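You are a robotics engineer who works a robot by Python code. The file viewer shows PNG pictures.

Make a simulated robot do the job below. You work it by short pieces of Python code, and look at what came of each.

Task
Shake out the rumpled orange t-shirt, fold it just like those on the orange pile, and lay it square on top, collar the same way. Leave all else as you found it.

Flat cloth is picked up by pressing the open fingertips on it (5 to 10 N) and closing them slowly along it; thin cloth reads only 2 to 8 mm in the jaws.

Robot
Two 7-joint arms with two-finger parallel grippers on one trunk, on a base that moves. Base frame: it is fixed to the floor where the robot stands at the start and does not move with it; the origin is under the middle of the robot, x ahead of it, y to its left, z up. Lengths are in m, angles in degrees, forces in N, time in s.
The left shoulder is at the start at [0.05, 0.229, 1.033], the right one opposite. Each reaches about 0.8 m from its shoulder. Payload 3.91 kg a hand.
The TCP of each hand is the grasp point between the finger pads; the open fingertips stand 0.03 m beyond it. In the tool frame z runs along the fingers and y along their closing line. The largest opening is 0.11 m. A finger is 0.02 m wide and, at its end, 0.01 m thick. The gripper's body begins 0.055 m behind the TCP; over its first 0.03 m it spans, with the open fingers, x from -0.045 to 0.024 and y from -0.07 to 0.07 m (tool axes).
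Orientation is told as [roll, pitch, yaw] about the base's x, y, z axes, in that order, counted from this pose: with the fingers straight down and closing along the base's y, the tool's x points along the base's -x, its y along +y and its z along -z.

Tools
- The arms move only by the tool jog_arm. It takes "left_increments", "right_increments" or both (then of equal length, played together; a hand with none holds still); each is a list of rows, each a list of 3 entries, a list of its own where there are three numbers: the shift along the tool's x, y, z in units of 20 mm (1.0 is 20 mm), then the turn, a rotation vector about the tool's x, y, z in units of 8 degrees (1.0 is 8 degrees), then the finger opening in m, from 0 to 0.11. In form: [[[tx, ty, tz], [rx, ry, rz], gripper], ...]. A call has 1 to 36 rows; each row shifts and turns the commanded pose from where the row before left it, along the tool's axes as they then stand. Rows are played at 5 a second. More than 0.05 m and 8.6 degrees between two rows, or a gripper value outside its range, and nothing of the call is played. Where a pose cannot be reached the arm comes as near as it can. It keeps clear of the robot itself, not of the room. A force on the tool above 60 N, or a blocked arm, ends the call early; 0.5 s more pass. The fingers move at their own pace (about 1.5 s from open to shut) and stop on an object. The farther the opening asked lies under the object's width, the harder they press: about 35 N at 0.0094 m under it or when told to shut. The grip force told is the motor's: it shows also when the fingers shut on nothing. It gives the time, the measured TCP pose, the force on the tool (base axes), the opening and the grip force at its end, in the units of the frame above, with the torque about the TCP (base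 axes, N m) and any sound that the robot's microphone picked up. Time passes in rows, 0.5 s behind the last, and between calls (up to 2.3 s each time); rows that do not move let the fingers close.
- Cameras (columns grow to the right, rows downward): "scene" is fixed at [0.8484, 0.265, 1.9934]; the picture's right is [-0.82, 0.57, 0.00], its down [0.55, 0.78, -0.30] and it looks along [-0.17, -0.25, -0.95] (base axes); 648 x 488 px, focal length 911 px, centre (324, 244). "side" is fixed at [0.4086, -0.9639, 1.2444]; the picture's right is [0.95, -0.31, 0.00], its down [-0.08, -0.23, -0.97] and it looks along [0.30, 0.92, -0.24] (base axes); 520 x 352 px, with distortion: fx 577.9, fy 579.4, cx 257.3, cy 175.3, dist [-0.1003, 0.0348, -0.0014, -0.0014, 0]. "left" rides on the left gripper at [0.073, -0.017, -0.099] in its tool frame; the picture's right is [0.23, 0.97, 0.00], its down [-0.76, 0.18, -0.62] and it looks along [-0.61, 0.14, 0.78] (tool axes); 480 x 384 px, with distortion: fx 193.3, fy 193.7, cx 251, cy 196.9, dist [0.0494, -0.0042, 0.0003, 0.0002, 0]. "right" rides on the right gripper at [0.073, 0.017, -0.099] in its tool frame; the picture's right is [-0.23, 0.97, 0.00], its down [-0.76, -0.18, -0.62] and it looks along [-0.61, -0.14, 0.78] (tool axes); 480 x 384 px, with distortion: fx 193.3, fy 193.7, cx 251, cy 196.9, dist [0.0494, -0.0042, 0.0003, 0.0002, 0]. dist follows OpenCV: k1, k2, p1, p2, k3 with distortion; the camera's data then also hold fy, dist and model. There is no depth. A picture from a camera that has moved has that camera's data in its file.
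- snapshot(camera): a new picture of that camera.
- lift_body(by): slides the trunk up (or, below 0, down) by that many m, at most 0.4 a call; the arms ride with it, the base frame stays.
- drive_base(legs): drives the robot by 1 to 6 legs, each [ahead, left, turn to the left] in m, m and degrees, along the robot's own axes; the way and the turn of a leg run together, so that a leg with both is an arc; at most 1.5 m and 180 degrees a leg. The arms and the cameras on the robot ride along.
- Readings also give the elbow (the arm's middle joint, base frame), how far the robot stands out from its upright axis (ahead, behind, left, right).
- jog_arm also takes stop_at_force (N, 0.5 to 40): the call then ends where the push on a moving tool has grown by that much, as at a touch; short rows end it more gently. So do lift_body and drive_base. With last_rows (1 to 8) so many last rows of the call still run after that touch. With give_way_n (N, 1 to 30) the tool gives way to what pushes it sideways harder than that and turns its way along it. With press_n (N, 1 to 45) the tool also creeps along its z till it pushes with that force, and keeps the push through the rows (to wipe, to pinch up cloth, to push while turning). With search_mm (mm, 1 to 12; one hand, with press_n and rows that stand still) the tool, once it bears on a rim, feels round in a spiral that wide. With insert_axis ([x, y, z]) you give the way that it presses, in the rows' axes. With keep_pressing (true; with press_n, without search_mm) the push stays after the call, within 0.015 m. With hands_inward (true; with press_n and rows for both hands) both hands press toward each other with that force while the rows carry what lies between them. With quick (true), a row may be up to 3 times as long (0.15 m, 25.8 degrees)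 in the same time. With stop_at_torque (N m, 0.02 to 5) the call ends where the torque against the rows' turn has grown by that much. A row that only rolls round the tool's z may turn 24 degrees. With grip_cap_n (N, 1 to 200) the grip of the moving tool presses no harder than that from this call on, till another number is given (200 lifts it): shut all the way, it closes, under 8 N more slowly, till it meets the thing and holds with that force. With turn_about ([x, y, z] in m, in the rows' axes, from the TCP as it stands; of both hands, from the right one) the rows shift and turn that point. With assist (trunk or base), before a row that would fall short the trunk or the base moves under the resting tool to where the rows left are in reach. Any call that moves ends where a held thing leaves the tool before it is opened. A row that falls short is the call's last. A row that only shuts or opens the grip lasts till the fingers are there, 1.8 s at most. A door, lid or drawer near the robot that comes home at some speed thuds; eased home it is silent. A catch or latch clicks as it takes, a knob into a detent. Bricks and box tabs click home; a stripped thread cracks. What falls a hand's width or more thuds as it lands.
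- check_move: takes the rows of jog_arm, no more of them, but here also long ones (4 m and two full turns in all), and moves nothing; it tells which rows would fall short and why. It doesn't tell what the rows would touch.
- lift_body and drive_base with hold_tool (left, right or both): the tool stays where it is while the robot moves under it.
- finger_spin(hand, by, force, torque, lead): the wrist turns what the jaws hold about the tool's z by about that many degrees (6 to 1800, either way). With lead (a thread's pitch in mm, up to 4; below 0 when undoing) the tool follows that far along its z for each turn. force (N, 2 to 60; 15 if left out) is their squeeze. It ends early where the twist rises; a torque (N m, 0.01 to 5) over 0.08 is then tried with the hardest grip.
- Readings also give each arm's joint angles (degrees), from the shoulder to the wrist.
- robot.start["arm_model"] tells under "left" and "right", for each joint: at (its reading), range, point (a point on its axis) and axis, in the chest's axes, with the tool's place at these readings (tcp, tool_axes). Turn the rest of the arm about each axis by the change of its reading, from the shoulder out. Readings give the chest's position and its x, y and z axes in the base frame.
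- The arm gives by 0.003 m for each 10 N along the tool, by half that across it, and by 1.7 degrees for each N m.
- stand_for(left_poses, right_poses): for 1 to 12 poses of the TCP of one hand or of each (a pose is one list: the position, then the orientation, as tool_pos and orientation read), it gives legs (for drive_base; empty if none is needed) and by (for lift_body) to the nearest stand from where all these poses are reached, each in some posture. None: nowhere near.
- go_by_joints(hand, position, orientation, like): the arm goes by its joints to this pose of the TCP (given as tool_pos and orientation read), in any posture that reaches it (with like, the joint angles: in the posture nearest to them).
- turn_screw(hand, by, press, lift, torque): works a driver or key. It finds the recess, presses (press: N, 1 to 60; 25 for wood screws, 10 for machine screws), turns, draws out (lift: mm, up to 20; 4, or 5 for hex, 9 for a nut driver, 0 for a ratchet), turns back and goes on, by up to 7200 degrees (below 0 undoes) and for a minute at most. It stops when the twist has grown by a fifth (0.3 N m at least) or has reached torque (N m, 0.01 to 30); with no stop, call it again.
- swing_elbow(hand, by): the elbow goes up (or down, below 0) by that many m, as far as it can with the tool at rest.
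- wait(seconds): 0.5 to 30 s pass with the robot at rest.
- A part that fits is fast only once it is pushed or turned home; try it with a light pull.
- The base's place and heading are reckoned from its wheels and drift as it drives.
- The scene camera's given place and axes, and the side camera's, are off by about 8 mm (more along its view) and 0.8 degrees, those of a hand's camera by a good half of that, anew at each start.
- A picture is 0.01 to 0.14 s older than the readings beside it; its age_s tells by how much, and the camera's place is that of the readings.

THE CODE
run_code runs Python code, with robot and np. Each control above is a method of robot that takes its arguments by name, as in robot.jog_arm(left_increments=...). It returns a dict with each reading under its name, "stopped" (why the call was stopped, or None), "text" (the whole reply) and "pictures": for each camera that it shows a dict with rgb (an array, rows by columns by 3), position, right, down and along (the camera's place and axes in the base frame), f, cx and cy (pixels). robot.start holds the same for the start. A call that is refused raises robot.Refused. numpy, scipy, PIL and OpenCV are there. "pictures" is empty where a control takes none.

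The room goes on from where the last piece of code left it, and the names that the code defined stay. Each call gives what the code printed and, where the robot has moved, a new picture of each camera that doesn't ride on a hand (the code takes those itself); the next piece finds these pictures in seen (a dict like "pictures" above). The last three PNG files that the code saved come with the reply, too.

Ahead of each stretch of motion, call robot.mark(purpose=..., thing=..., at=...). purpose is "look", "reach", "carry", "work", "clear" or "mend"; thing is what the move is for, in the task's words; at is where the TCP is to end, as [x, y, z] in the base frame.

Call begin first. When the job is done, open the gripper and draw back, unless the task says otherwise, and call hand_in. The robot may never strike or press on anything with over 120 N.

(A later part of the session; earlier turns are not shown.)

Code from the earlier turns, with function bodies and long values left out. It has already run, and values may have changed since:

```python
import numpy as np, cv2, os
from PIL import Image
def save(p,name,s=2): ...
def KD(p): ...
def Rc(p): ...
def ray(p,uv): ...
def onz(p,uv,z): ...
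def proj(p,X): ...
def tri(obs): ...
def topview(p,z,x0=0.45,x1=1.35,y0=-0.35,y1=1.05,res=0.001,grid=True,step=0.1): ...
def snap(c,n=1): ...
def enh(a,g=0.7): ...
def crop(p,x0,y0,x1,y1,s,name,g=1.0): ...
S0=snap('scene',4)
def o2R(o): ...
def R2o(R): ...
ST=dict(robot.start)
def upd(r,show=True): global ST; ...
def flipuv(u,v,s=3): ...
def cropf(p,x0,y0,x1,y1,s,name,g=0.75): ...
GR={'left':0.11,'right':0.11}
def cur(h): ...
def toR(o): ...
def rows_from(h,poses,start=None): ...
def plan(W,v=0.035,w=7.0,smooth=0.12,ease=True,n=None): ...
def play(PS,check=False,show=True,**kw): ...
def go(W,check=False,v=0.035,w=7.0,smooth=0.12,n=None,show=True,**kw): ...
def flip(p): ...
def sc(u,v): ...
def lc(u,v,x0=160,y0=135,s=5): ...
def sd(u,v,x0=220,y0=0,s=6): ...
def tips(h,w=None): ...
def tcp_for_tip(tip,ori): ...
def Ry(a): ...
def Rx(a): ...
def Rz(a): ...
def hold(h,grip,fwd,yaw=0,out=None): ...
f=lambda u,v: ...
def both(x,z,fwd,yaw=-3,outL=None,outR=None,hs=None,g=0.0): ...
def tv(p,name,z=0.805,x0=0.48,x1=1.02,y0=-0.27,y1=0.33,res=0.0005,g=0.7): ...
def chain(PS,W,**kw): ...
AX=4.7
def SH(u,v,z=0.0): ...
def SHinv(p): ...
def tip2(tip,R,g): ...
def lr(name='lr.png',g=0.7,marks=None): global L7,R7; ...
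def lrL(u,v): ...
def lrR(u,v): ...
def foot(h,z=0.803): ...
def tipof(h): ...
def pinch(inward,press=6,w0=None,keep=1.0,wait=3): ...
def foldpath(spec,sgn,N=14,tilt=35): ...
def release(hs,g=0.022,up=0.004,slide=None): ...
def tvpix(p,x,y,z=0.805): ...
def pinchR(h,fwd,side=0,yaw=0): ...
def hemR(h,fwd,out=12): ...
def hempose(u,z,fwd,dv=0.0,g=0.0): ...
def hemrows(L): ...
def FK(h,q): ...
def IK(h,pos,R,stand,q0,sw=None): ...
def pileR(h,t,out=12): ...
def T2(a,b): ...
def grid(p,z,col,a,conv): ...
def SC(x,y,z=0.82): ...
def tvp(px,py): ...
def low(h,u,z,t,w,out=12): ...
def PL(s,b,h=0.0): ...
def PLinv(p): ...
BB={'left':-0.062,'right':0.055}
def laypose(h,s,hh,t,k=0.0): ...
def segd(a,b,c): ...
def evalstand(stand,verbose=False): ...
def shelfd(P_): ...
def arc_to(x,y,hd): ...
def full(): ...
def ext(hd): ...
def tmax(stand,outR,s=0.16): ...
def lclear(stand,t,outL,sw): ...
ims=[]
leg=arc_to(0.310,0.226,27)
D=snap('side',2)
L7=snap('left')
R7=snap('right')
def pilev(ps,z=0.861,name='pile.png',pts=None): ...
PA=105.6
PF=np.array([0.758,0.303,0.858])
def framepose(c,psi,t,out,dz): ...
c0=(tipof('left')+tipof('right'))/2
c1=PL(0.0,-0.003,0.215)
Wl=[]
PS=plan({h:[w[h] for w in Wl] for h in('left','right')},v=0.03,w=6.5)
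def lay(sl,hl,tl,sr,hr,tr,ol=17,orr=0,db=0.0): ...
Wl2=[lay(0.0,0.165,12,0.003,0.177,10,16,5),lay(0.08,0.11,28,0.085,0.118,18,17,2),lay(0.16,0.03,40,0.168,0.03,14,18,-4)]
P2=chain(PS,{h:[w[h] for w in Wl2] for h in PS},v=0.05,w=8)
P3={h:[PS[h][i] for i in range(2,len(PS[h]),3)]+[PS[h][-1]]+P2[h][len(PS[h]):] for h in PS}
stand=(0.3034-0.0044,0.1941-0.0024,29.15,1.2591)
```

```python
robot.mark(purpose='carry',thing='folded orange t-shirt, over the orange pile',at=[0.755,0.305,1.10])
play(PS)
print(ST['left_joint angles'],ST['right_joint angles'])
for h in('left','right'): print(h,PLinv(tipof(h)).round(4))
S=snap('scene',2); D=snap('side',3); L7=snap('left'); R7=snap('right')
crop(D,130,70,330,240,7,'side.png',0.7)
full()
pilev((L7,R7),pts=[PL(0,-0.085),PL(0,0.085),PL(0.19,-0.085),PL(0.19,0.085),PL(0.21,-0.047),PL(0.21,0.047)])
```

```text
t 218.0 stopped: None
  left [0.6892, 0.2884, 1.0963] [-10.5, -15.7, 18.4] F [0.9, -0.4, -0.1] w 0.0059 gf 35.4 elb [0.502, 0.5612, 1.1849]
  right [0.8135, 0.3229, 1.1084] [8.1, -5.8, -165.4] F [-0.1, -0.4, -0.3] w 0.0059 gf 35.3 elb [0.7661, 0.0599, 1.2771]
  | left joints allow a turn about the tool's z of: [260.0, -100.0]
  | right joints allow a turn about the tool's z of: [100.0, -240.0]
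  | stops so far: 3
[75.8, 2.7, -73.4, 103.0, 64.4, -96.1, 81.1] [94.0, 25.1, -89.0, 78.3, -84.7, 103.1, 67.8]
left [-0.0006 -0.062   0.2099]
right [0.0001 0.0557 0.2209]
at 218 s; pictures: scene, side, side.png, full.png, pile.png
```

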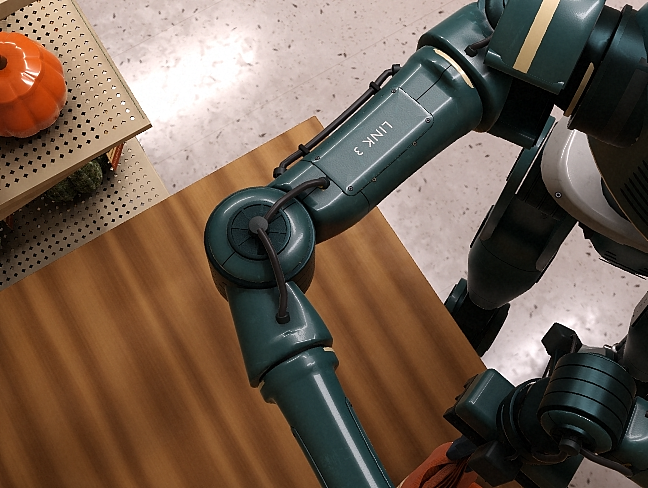

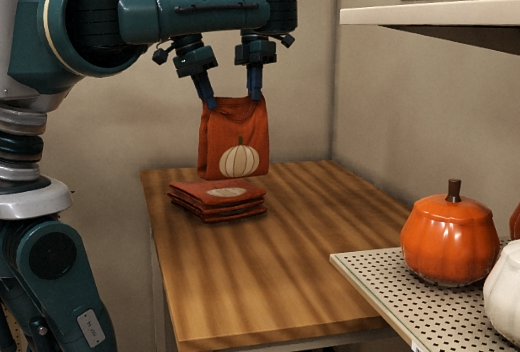

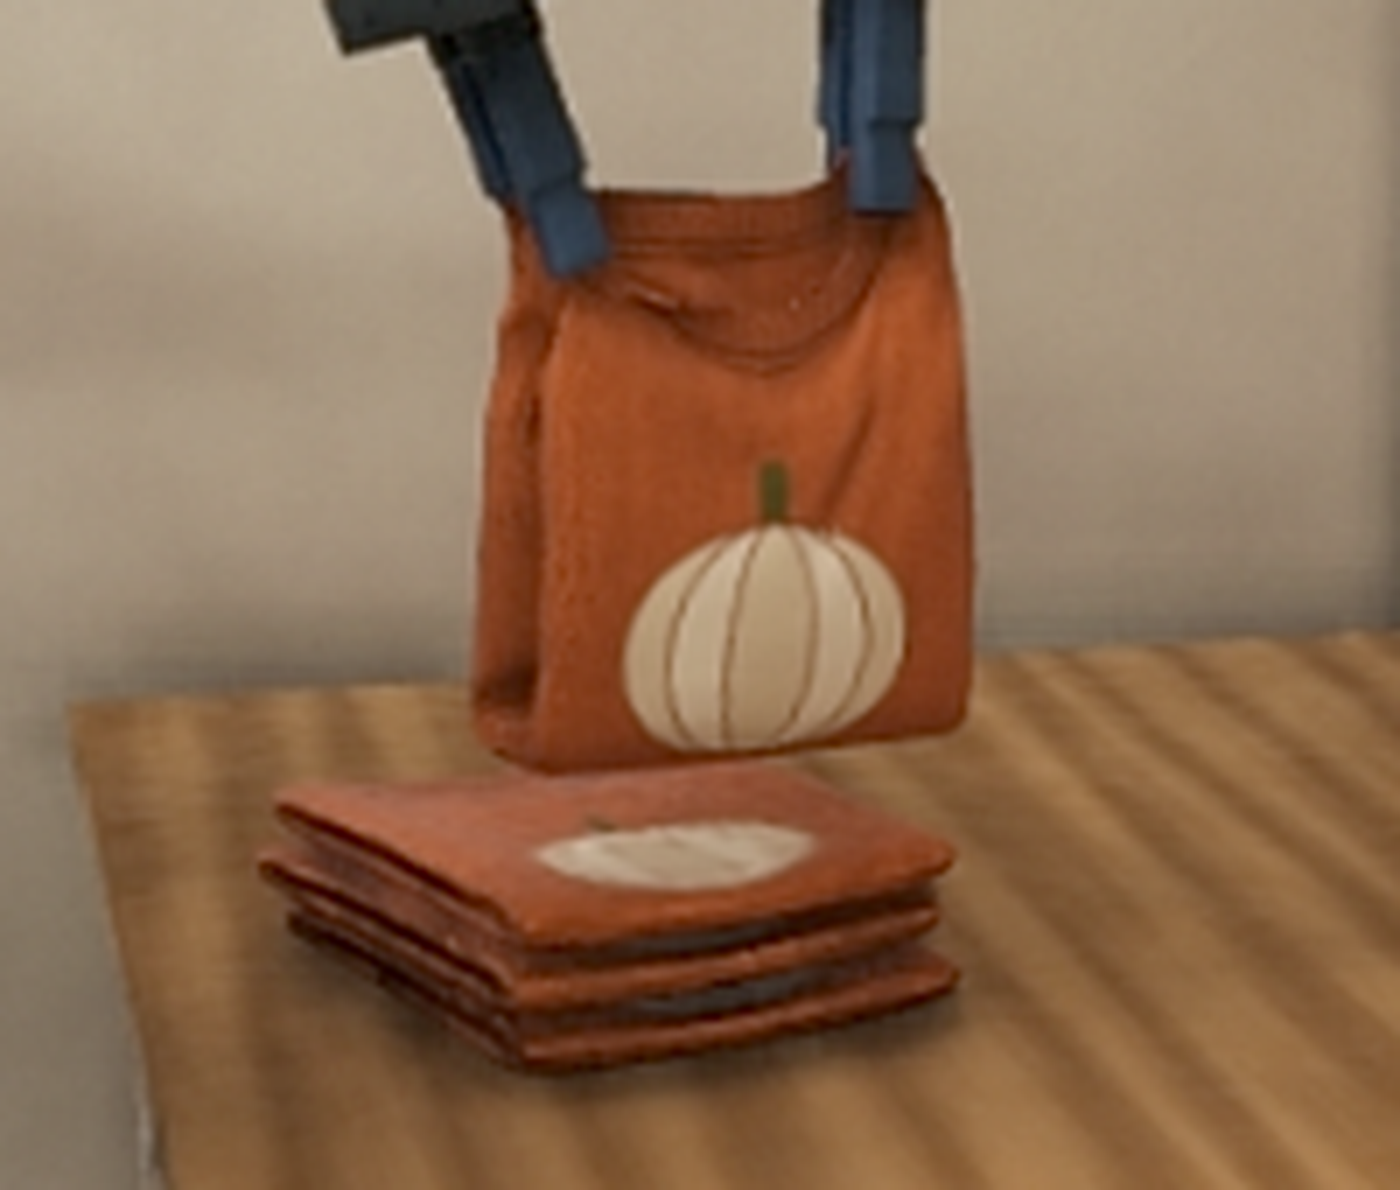

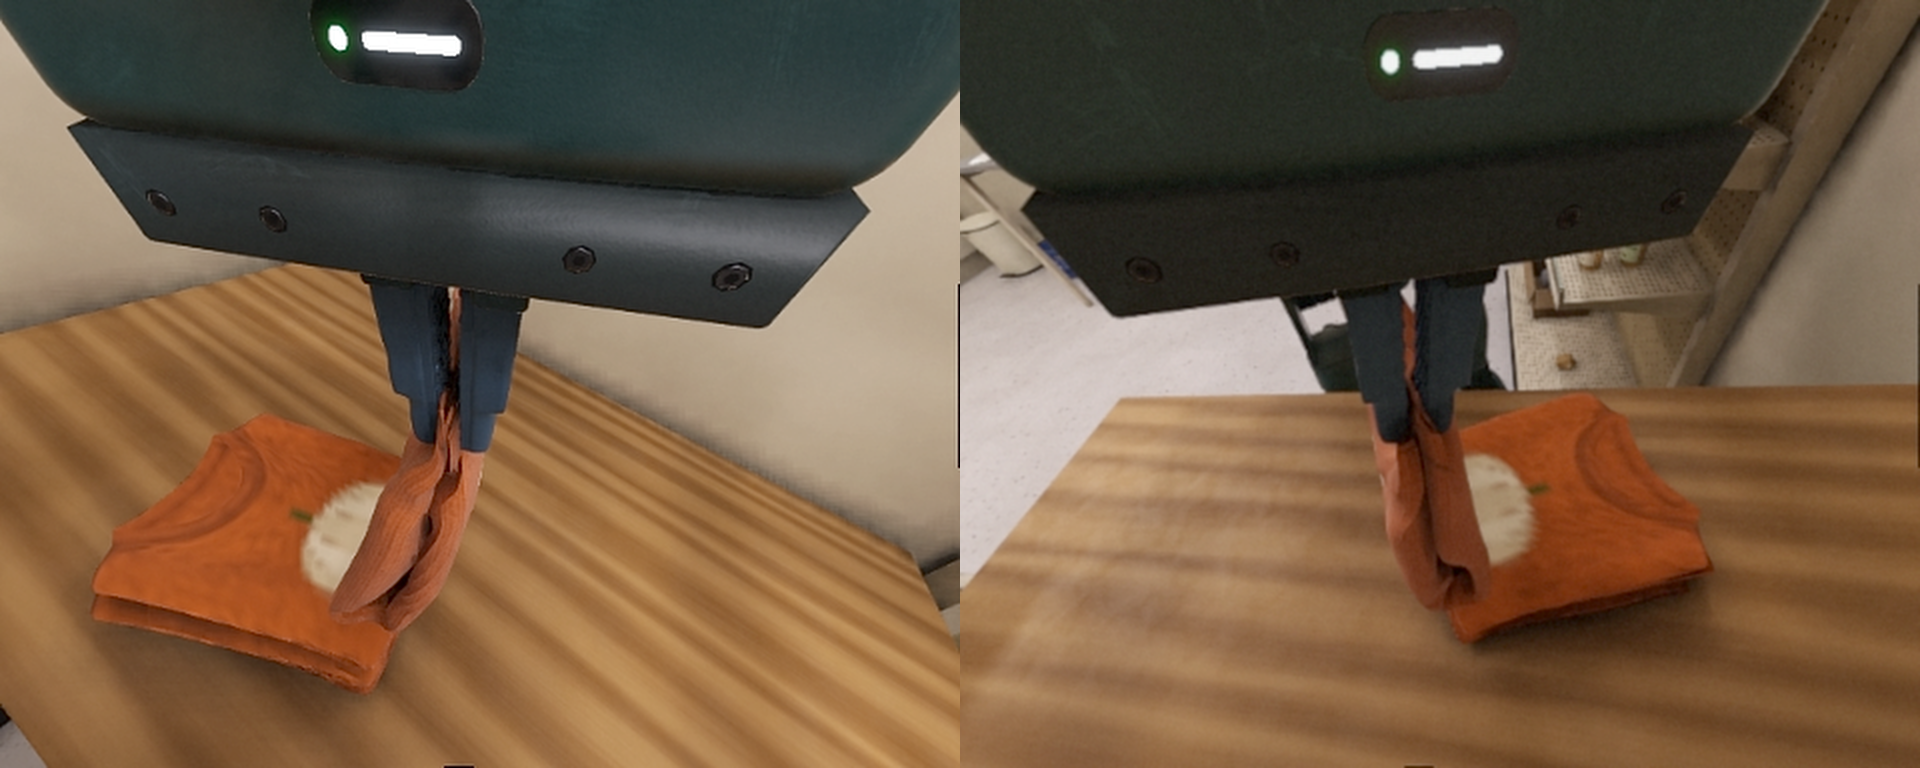

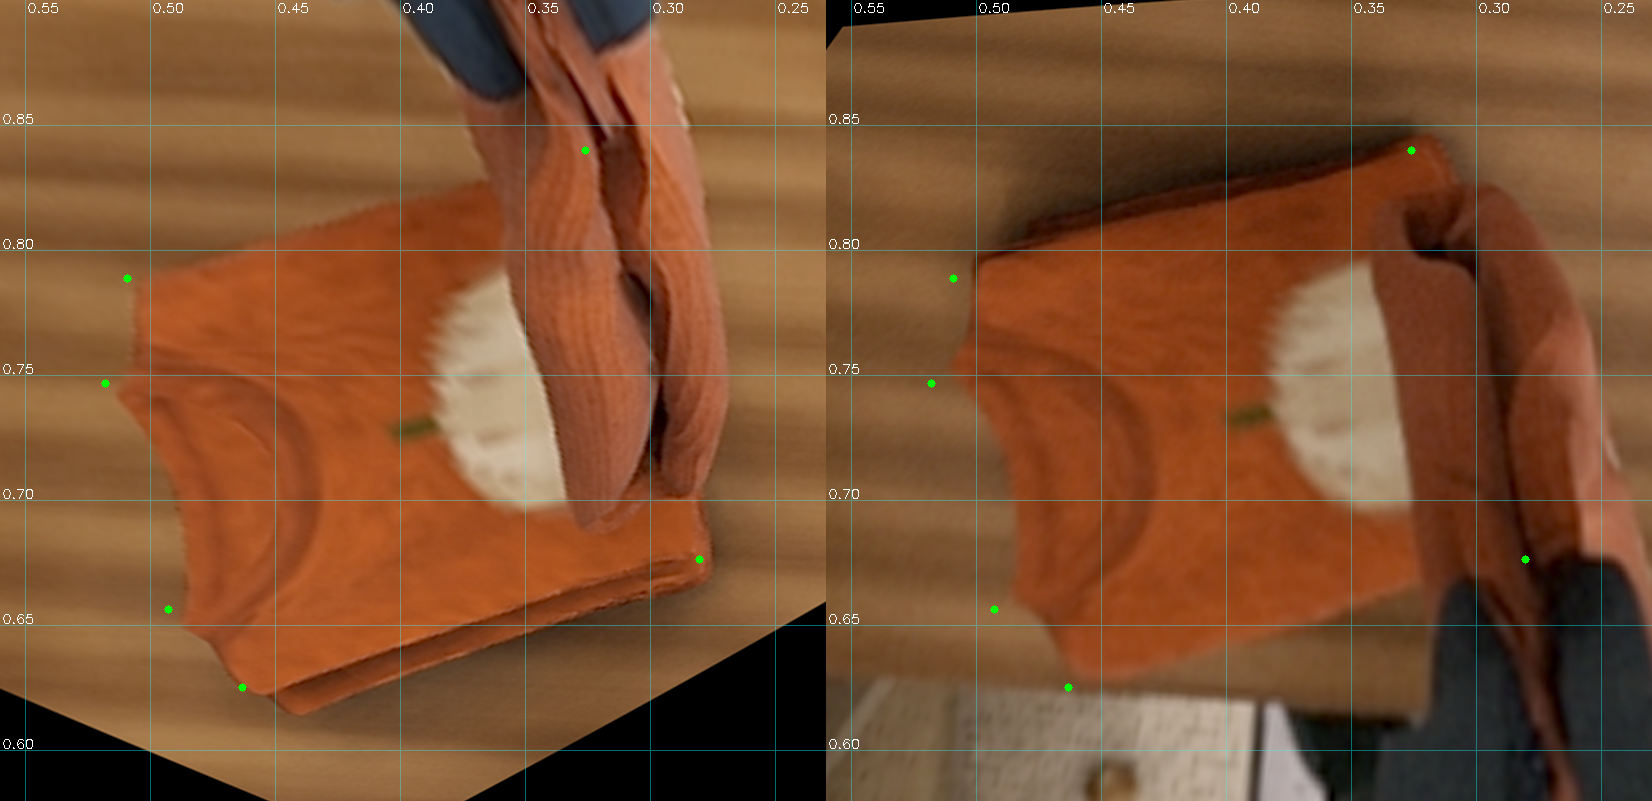

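```python
def fL(u,v): return lc(u,v,0,0,2)
def fR(u,v): return lc(u-960,v,0,0,2)
def sD(u,v): return sd(u,v,130,70,7)
def show(n,r): print(n,PLinv(r[0]).round(4),r[1])
show('pile far shoulder',tri([(L7,fL(263,416)),(R7,fR(1712,568))]))
show('pile near shoulder',tri([(L7,fL(96,588)),(R7,fR(1590,395))]))
show('pile neck far',tri([(L7,fL(214,437)),(R7,fR(1699,511))]))
show('pile neck near',tri([(L7,fL(114,531)),(R7,fR(1622,418))]))
show('pile stem',tri([(L7,fL(292,513)),(R7,fR(1549,488))]))
show('pile near fold',tri([(L7,fL(378,672)),(D,sD(528,940))]))
show('pile far fold',tri([(R7,fR(1468,641)),(D,sD(955,858))]))
show('pile near shoulder D',tri([(L7,fL(96,588)),(D,sD(275,803))]))
show('pk near front',tri([(L7,fL(392,628)),(D,sD(548,768))]))
show('pk near back',tri([(L7,fL(333,613)),(D,sD(480,738))]))
show('pk far front',tri([(R7,fR(1434,608)),(D,sD(966,728))]))
for h,uv in(('left',(582,268)),('right',(884,212))):
    p,R=cur(h); t=tipof(h); up=R[:,1]*np.sign(R[:,1]@Rz(PA)@np.array([-1,0,0.])); X=t+up*0.010
    print(h,np.array(sD(*uv))-proj(D,X)[0])
# side camera rectified onto the upright plane through the pile's fold edge
bs=np.arange(-0.13,0.13,0.0003); hs=np.arange(0.28,-0.07,-0.0003); B_,H_=np.meshgrid(bs,hs)
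def sideplane(p,s,name):
    X=PF+(Rz(PA)@np.stack([np.full(B_.size,s),-B_.ravel(),H_.ravel()])).T
    uv=proj(p,X).astype(np.float32).reshape(B_.shape+(2,)); a=enh(cv2.remap(p['rgb'],uv[...,0],uv[...,1],cv2.INTER_CUBIC),0.7).copy()
    for b in(-0.085,0,0.085): c=int((b+0.13)/0.0003); cv2.line(a,(c,0),(c,a.shape[0]),(0,255,0),1)
    for hh in np.arange(-0.05,0.28,0.05): c=int((0.28-hh)/0.0003); cv2.line(a,(0,c),(a.shape[1],c),(0,255,255),1); cv2.putText(a,'%.2f'%hh,(2,c-2),0,0.5,(255,255,255),1)
    return a
Image.fromarray(np.hstack([sideplane(D,-0.002,''),sideplane(D,-0.02,'')])).save('plane.png')
```

```text
pile far shoulder [ 0.1889  0.0876 -0.0088] [0.0025, 0.0025]
pile near shoulder [ 0.1899 -0.0855 -0.0062] [0.0001, 0.0001]
pile neck far [ 0.2114  0.048  -0.0109] [0.0029, 0.0029]
pile neck near [ 0.2083 -0.0517 -0.0082] [0.004, 0.004]
pile stem [ 0.104  -0.0012 -0.0026] [0.0021, 0.0021]
pile near fold [-0.0035 -0.0791  0.0002] [0.0022, 0.0022]
pile far fold [-0.0058  0.0897  0.003 ] [0.0011, 0.0011]
pile near shoulder D [ 0.1807 -0.0853  0.0067] [0.0039, 0.0039]
pk near front [-0.0035 -0.072   0.0565] [0.0038, 0.0038]
pk near back [ 0.0315 -0.0772  0.0604] [0.0027, 0.0027]
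pk far front [-0.0225  0.0787  0.0551] [0.0044, 0.0044]
left [ 2.3861 -3.8047]
right [ 1.1465 -3.3234]
at 218 s; pictures: plane.png
```

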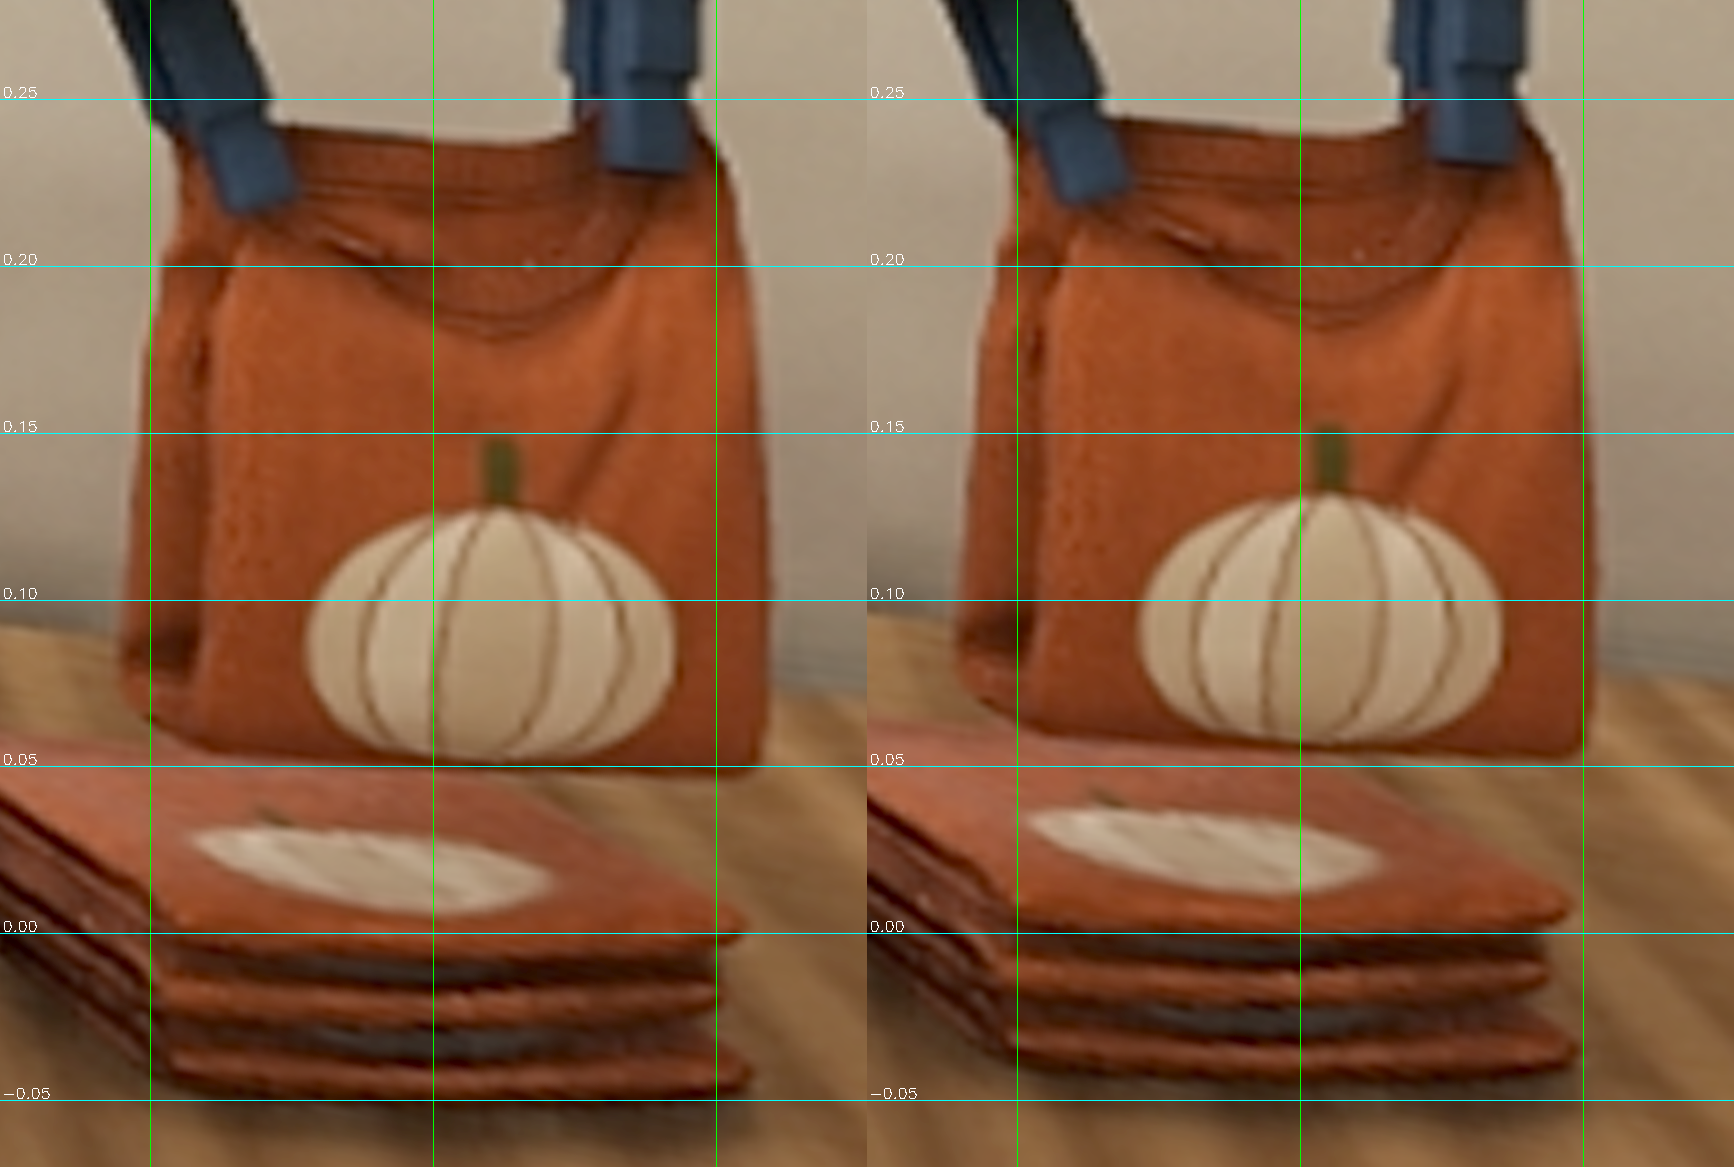

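```python
Wl=[lay(-0.020,0.185,10,-0.012,0.197,8,16,6,0.001),lay(-0.018,0.152,11,-0.010,0.164,9,16,6,0.001),lay(0.03,0.136,22,0.036,0.147,15,16,4,0.001),lay(0.07,0.112,30,0.078,0.121,20,16,3,0.001)]
PS=plan({h:[w[h] for w in Wl] for h in('left','right')},v=0.014,w=4)
r=play(PS,check=True)
def prof(name='prof.png'):
    global L7,R7
    L7=snap('left'); R7=snap('right'); ims=[]
    for p,(x0,x1) in((L7,(110,410)),(R7,(70,370))):
        ims.append(cv2.resize(enh(flip(p)[120:384,x0:x1],0.7),None,fx=3,fy=3,interpolation=cv2.INTER_LANCZOS4))
    Image.fromarray(np.hstack(ims)).save(name)
if 'every row' in r['text']:
    robot.mark(purpose='carry',thing='folded orange t-shirt, laid square on the orange pile',at=[0.71,0.47,0.91])
    play(PS)
    print(ST['left_joint angles'],ST['right_joint angles'])
    for h in('left','right'): print(h,PLinv(tipof(h)).round(4))
    D=snap('side',3); crop(D,140,100,300,240,9,'side.png',0.7); prof()
```

```text
14 rows; every row is in reach
t 221.4 stopped: None
  left [0.6689, 0.3668, 0.9951] [-31.0, -13.8, 23.8] F [0.4, -0.9, -0.4] w 0.0059 gf 34.9 elb [0.3807, 0.648, 1.108]
  right [0.7898, 0.4024, 1.0076] [19.6, -2.8, -165.1] F [0.3, -0.5, -0.2] w 0.0059 gf 35.0 elb [0.7261, 0.1751, 1.2328]
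  | left joints allow a turn about the tool's z of: [350.0, -140.0]
  | right joints allow a turn about the tool's z of: [100.0, -240.0]
  | stops so far: 3
[56.4, 28.2, -72.7, 112.0, 60.9, -66.8, 67.7] [85.7, 2.4, -97.8, 56.0, -93.9, 100.2, 67.5]
left [ 0.071  -0.0604  0.1121]
right [0.0771 0.0559 0.1214]
at 222 s; pictures: scene, side, side.png, prof.png
```

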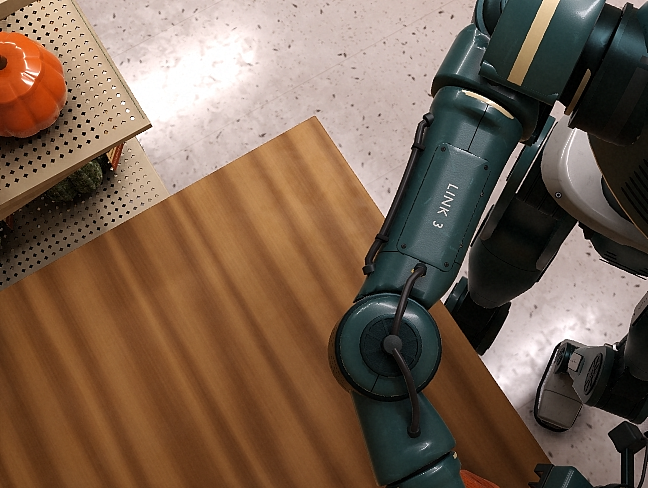

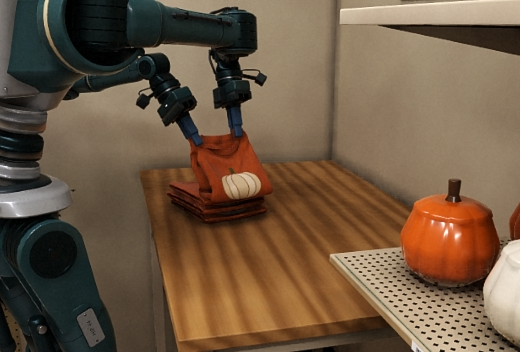

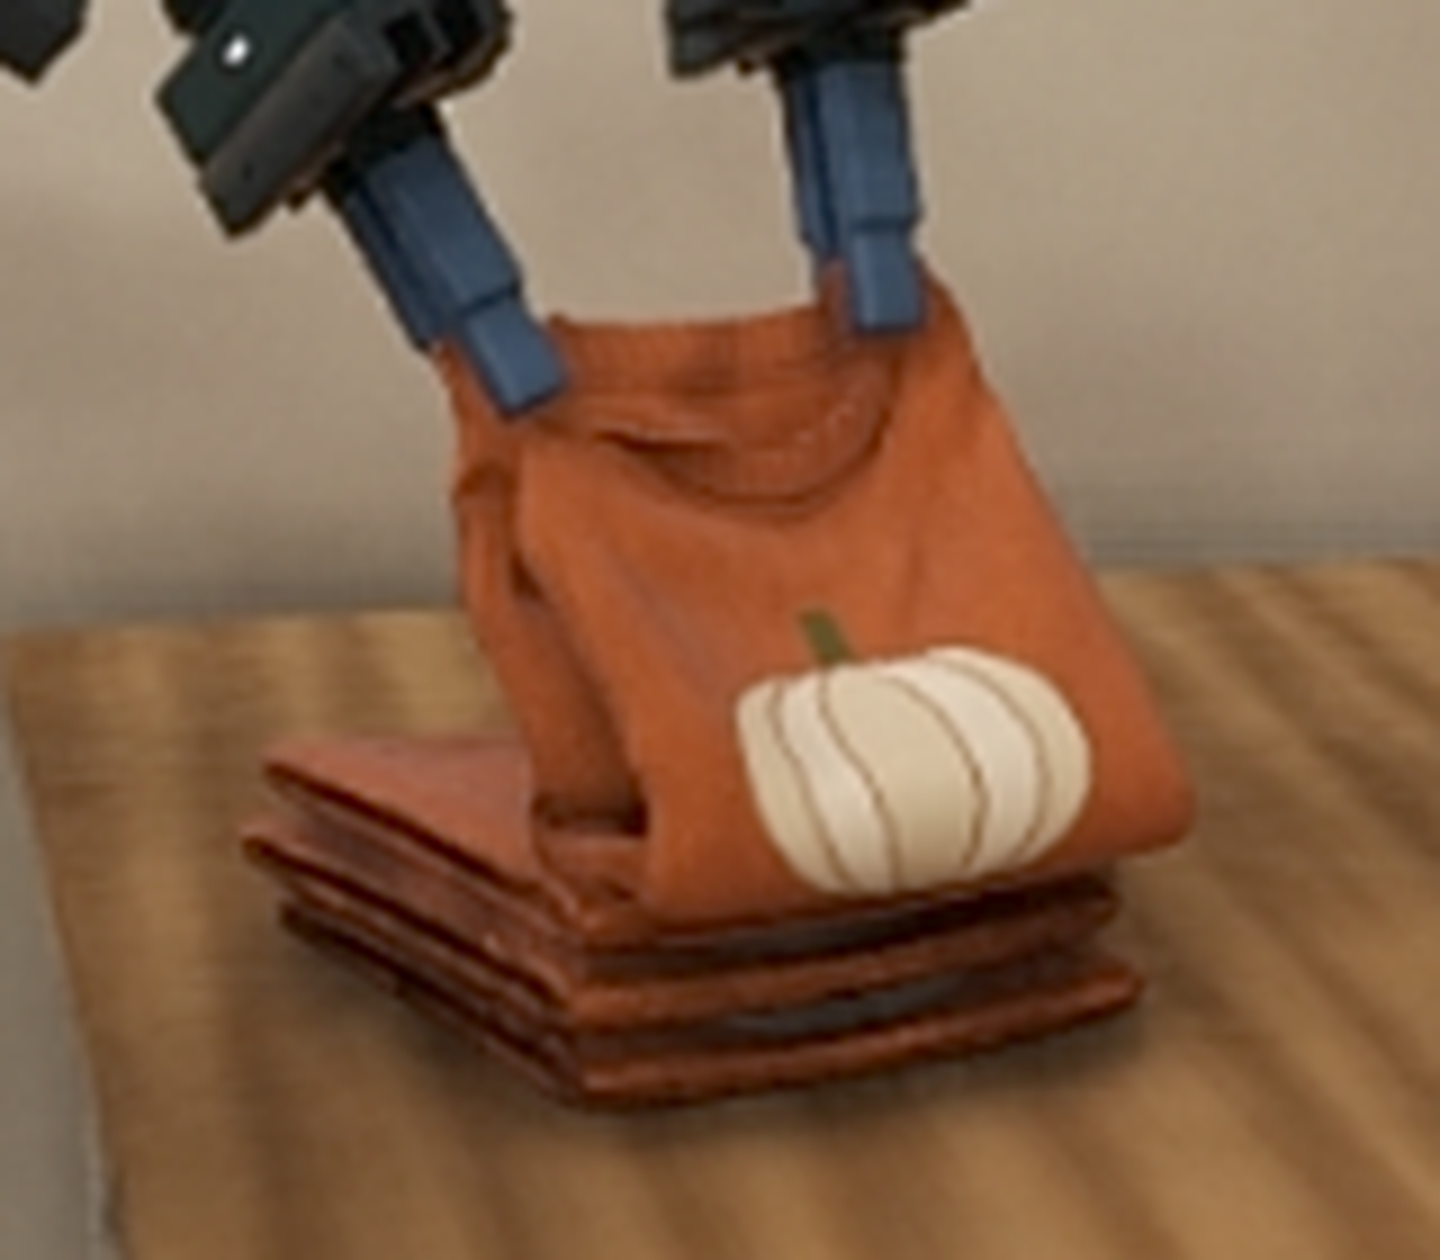

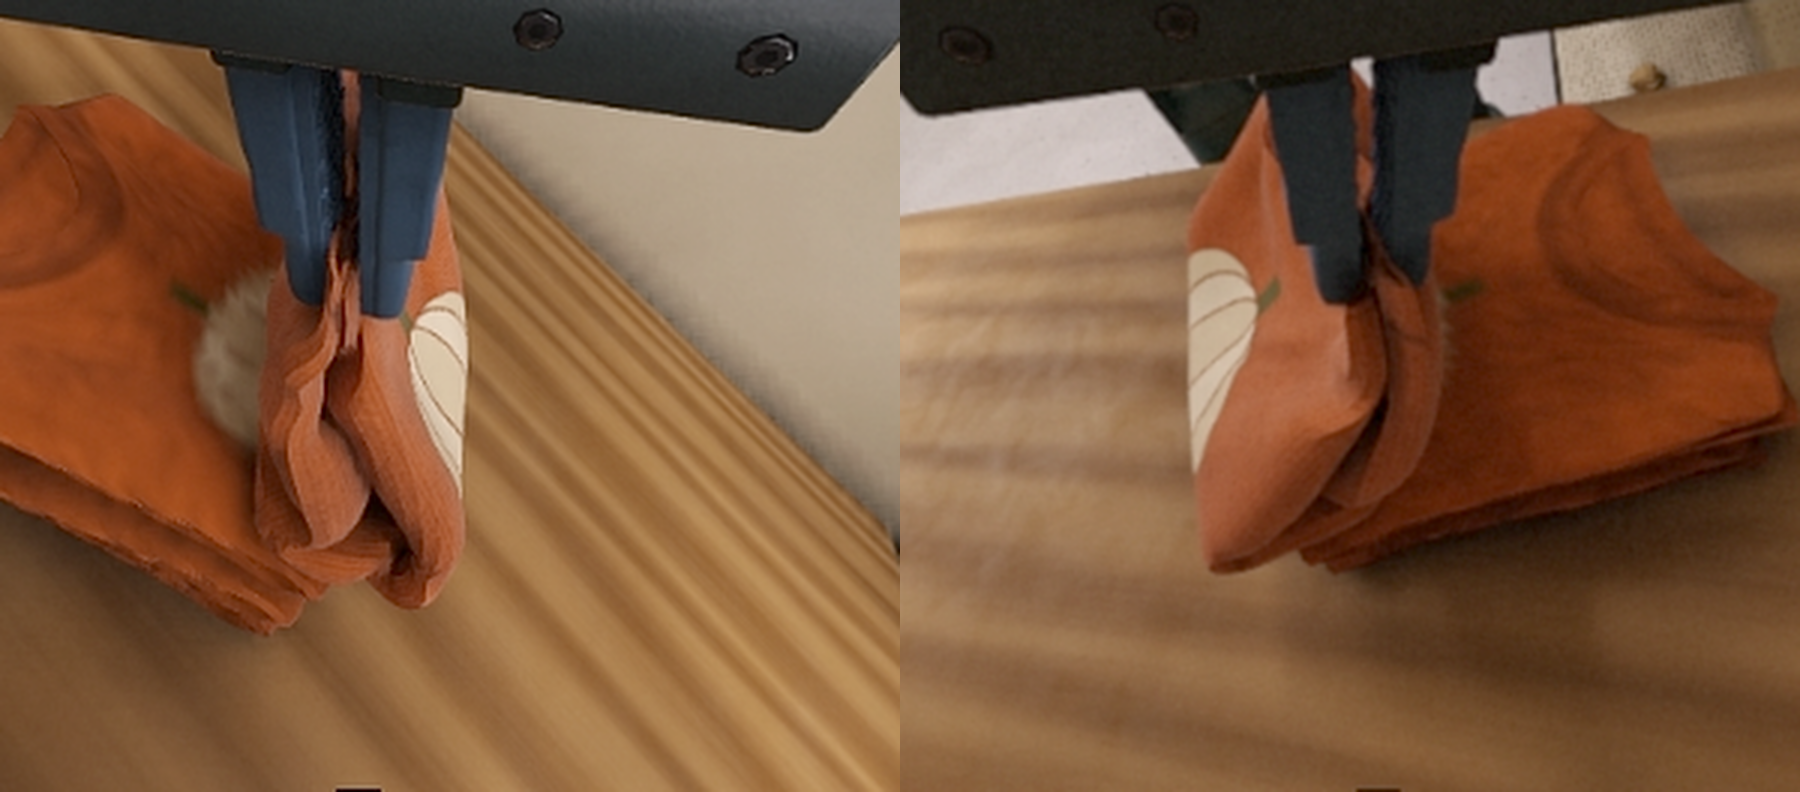

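```python
Wl=[lay(0.108,0.088,36,0.118,0.095,20,17,1,0.001),lay(0.138,0.058,42,0.149,0.062,18,17,-2,0.001)]
PS=plan({h:[w[h] for w in Wl] for h in('left','right')},v=0.014,w=4)
r=play(PS,check=True)
if 'every row' in r['text']:
    play(PS)
    print(ST['left_joint angles'],ST['right_joint angles'])
    for h in('left','right'): print(h,PLinv(tipof(h)).round(4))
    D=snap('side',3); crop(D,140,110,300,240,9,'side.png',0.7); prof()
    print(shelfd(IK('left',*cur('left'),stand,ST['left_joint angles'])[2]))
```

```text
9 rows; every row is in reach
t 223.8 stopped: None
  left [0.6488, 0.4356, 0.9372] [-43.4, -12.7, 27.3] F [0.5, -0.3, 0.1] w 0.0059 gf 34.9 elb [0.2959, 0.6751, 1.095]
  right [0.7682, 0.4706, 0.9475] [18.4, 1.5, -163.8] F [0.3, -0.5, -0.1] w 0.0059 gf 35.0 elb [0.6581, 0.2481, 1.1981]
  | left joints allow a turn about the tool's z of: [220.0, -130.0]
  | right joints allow a turn about the tool's z of: [110.0, -230.0]
  | stops so far: 3
[45.8, 42.4, -70.4, 107.1, 75.2, -45.9, 44.9] [78.7, -15.8, -101.5, 30.4, -98.7, 91.8, 61.5]
left [ 0.1379 -0.0606  0.0579]
right [0.1492 0.0557 0.061 ]
0.06979759754503405
at 225 s; pictures: scene, side, side.png, prof.png
```

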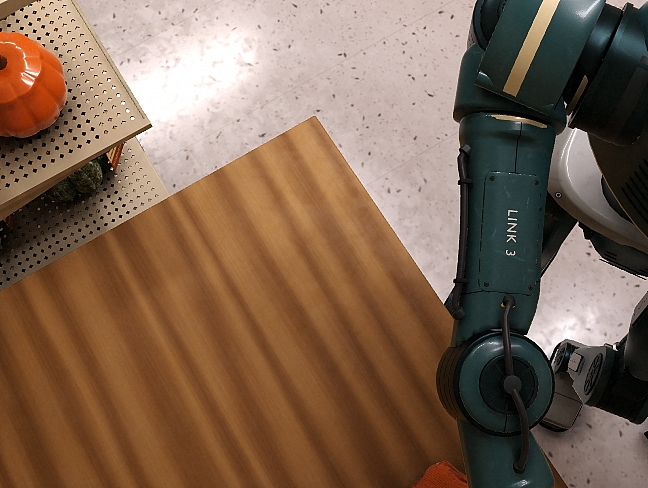

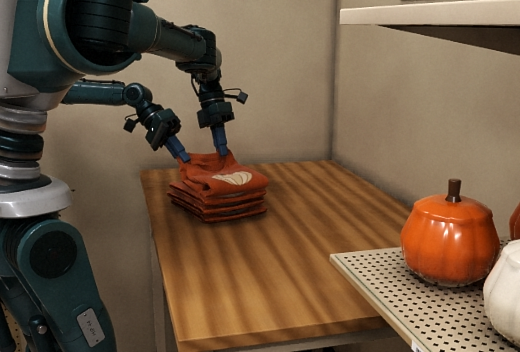

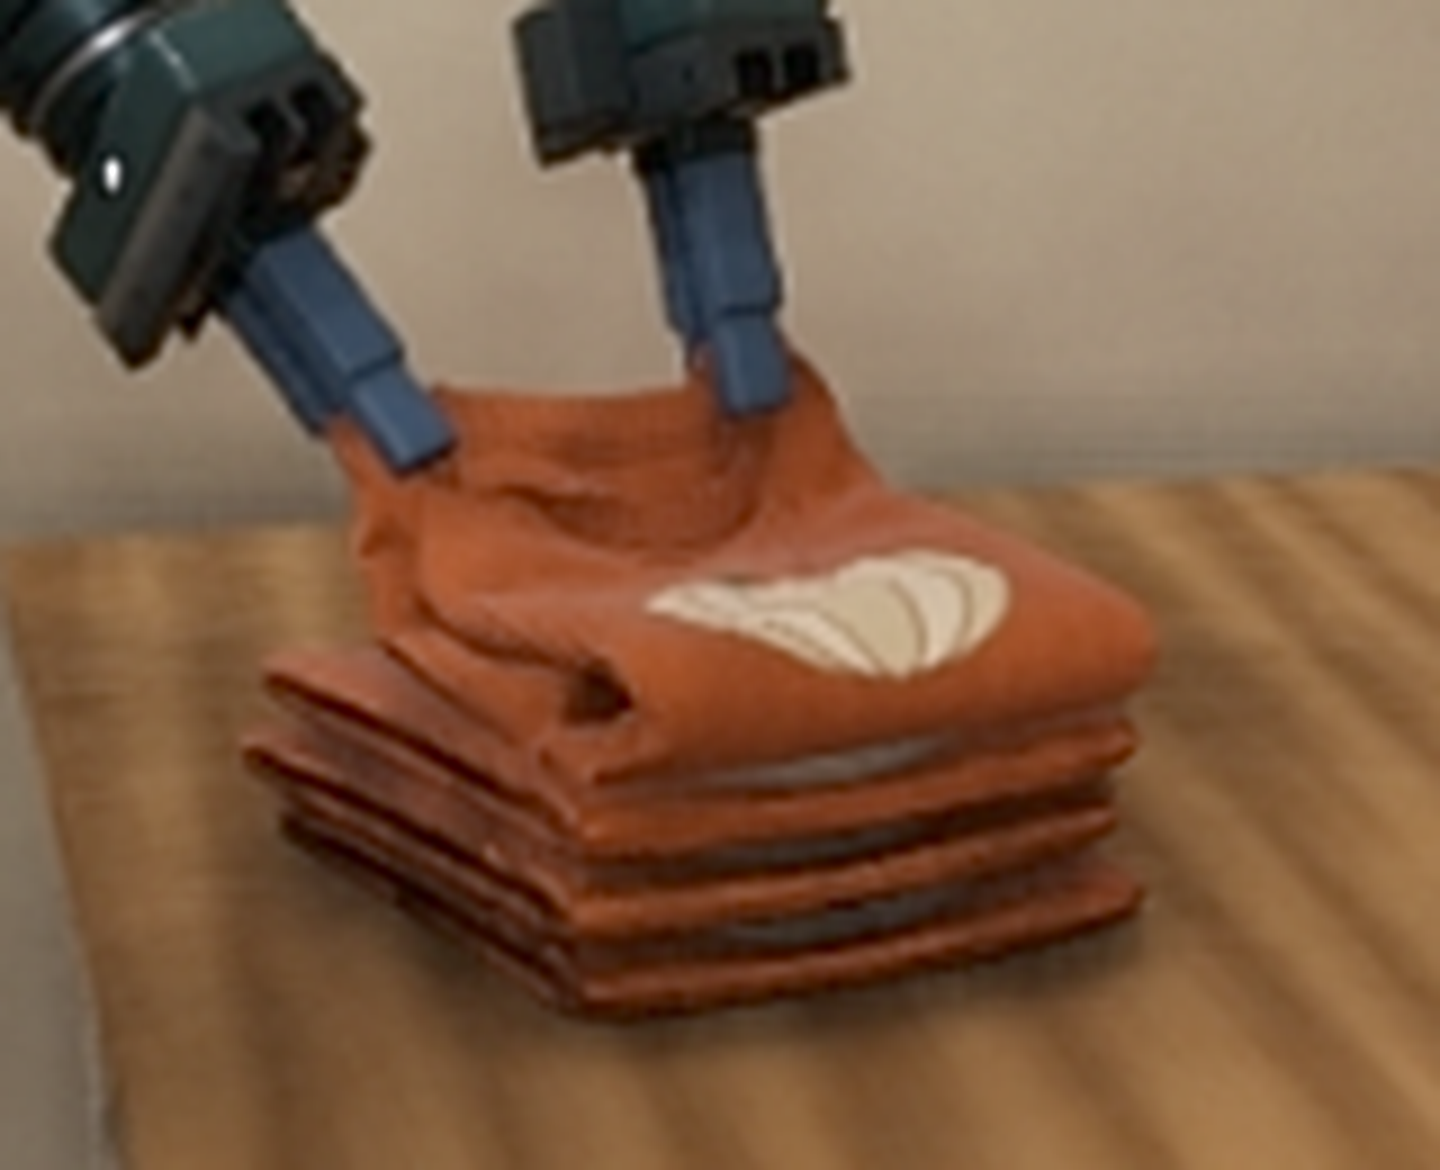

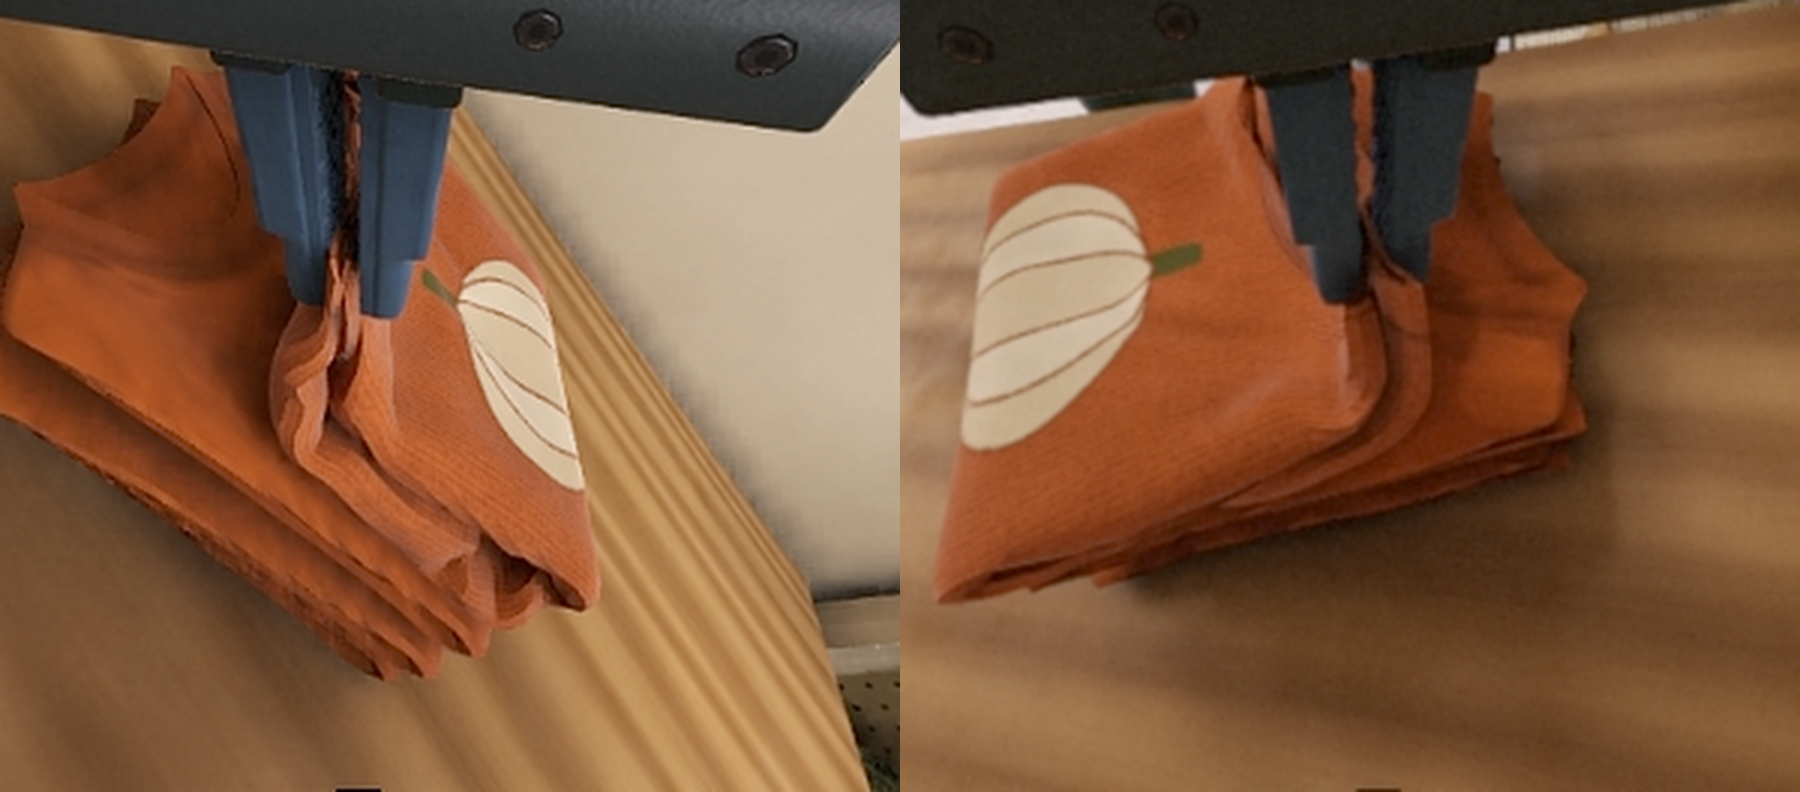

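```python
def pL(u,v): return lc(u,v,110,120,3)
def pR(u,v): return lc(u-900,v,70,120,3)
def sD(u,v): return sd(u,v,140,110,9)
show('stem top',tri([(L7,pL(424,272)),(R7,pR(1200,252))]))
show('stem base',tri([(L7,pL(458,300)),(R7,pR(1152,263))]))
show('pk near top corner',tri([(L7,pL(586,608)),(D,sD(636,705))]))
show('pk near low corner',tri([(L7,pL(520,622)),(D,sD(598,782))]))
show('pile near fold',tri([(L7,pL(482,652)),(D,sD(590,842))]))
show('pk far corner',tri([(R7,pR(937,598)),(D,sD(1160,640))]))
show('pile neck far',tri([(L7,pL(174,68)),(R7,pR(1587,284))]))
def pilef(p,h,s0=-0.05,s1=0.26,b0=-0.13,b1=0.13,res=0.0003,g=0.7):
    bs=np.arange(b0,b1,res); ss=np.arange(s1,s0,-res); B_,S_=np.meshgrid(bs,ss)
    X=PF+(Rz(PA)@np.stack([S_.ravel(),-B_.ravel(),np.full(B_.size,h)])).T
    uv=proj(p,X).astype(np.float32).reshape(B_.shape+(2,)); a=enh(cv2.remap(p['rgb'],uv[...,0],uv[...,1],cv2.INTER_CUBIC),g).copy()
    o=[(-0.004,-0.085),(0.189,-0.086),(0.21,-0.049),(0.198,0),(0.21,0.048),(0.189,0.087),(-0.004,0.086)]
    q=np.array([[(b-b0)/res,(s1-s)/res] for s,b in o]).astype(np.int32); cv2.polylines(a,[q],True,(0,255,0),1)
    for s in np.arange(0,s1,0.05): cv2.putText(a,'-%.2f'%s,(0,int((s1-s)/res)+4),0,0.5,(255,255,255),1)
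    return a
Image.fromarray(np.hstack([pilef(L7,0.03),pilef(R7,0.03)])).save('pf.png')
S=snap('scene',3); crop(S,395,440,495,488,12,'sc.png',0.7)
crop(S0,395,440,495,488,12,'sc0.png',0.7)
```

```text
stem top [0.0898 0.0058 0.0345] [0.0031, 0.0031]
stem base [0.0725 0.0048 0.0373] [0.0028, 0.0028]
pk near top corner [-0.0039 -0.0645  0.0341] [0.0029, 0.0029]
pk near low corner [ 0.0046 -0.0708  0.0137] [0.0019, 0.0019]
pile near fold [ 0.0027 -0.0759 -0.002 ] [0.0034, 0.0034]
pk far corner [-0.0089  0.0884  0.0304] [0.0067, 0.0067]
pile neck far [ 0.2116  0.0451 -0.0092] [0.0028, 0.0028]
at 225 s; pictures: pf.png, sc.png, sc0.png
```

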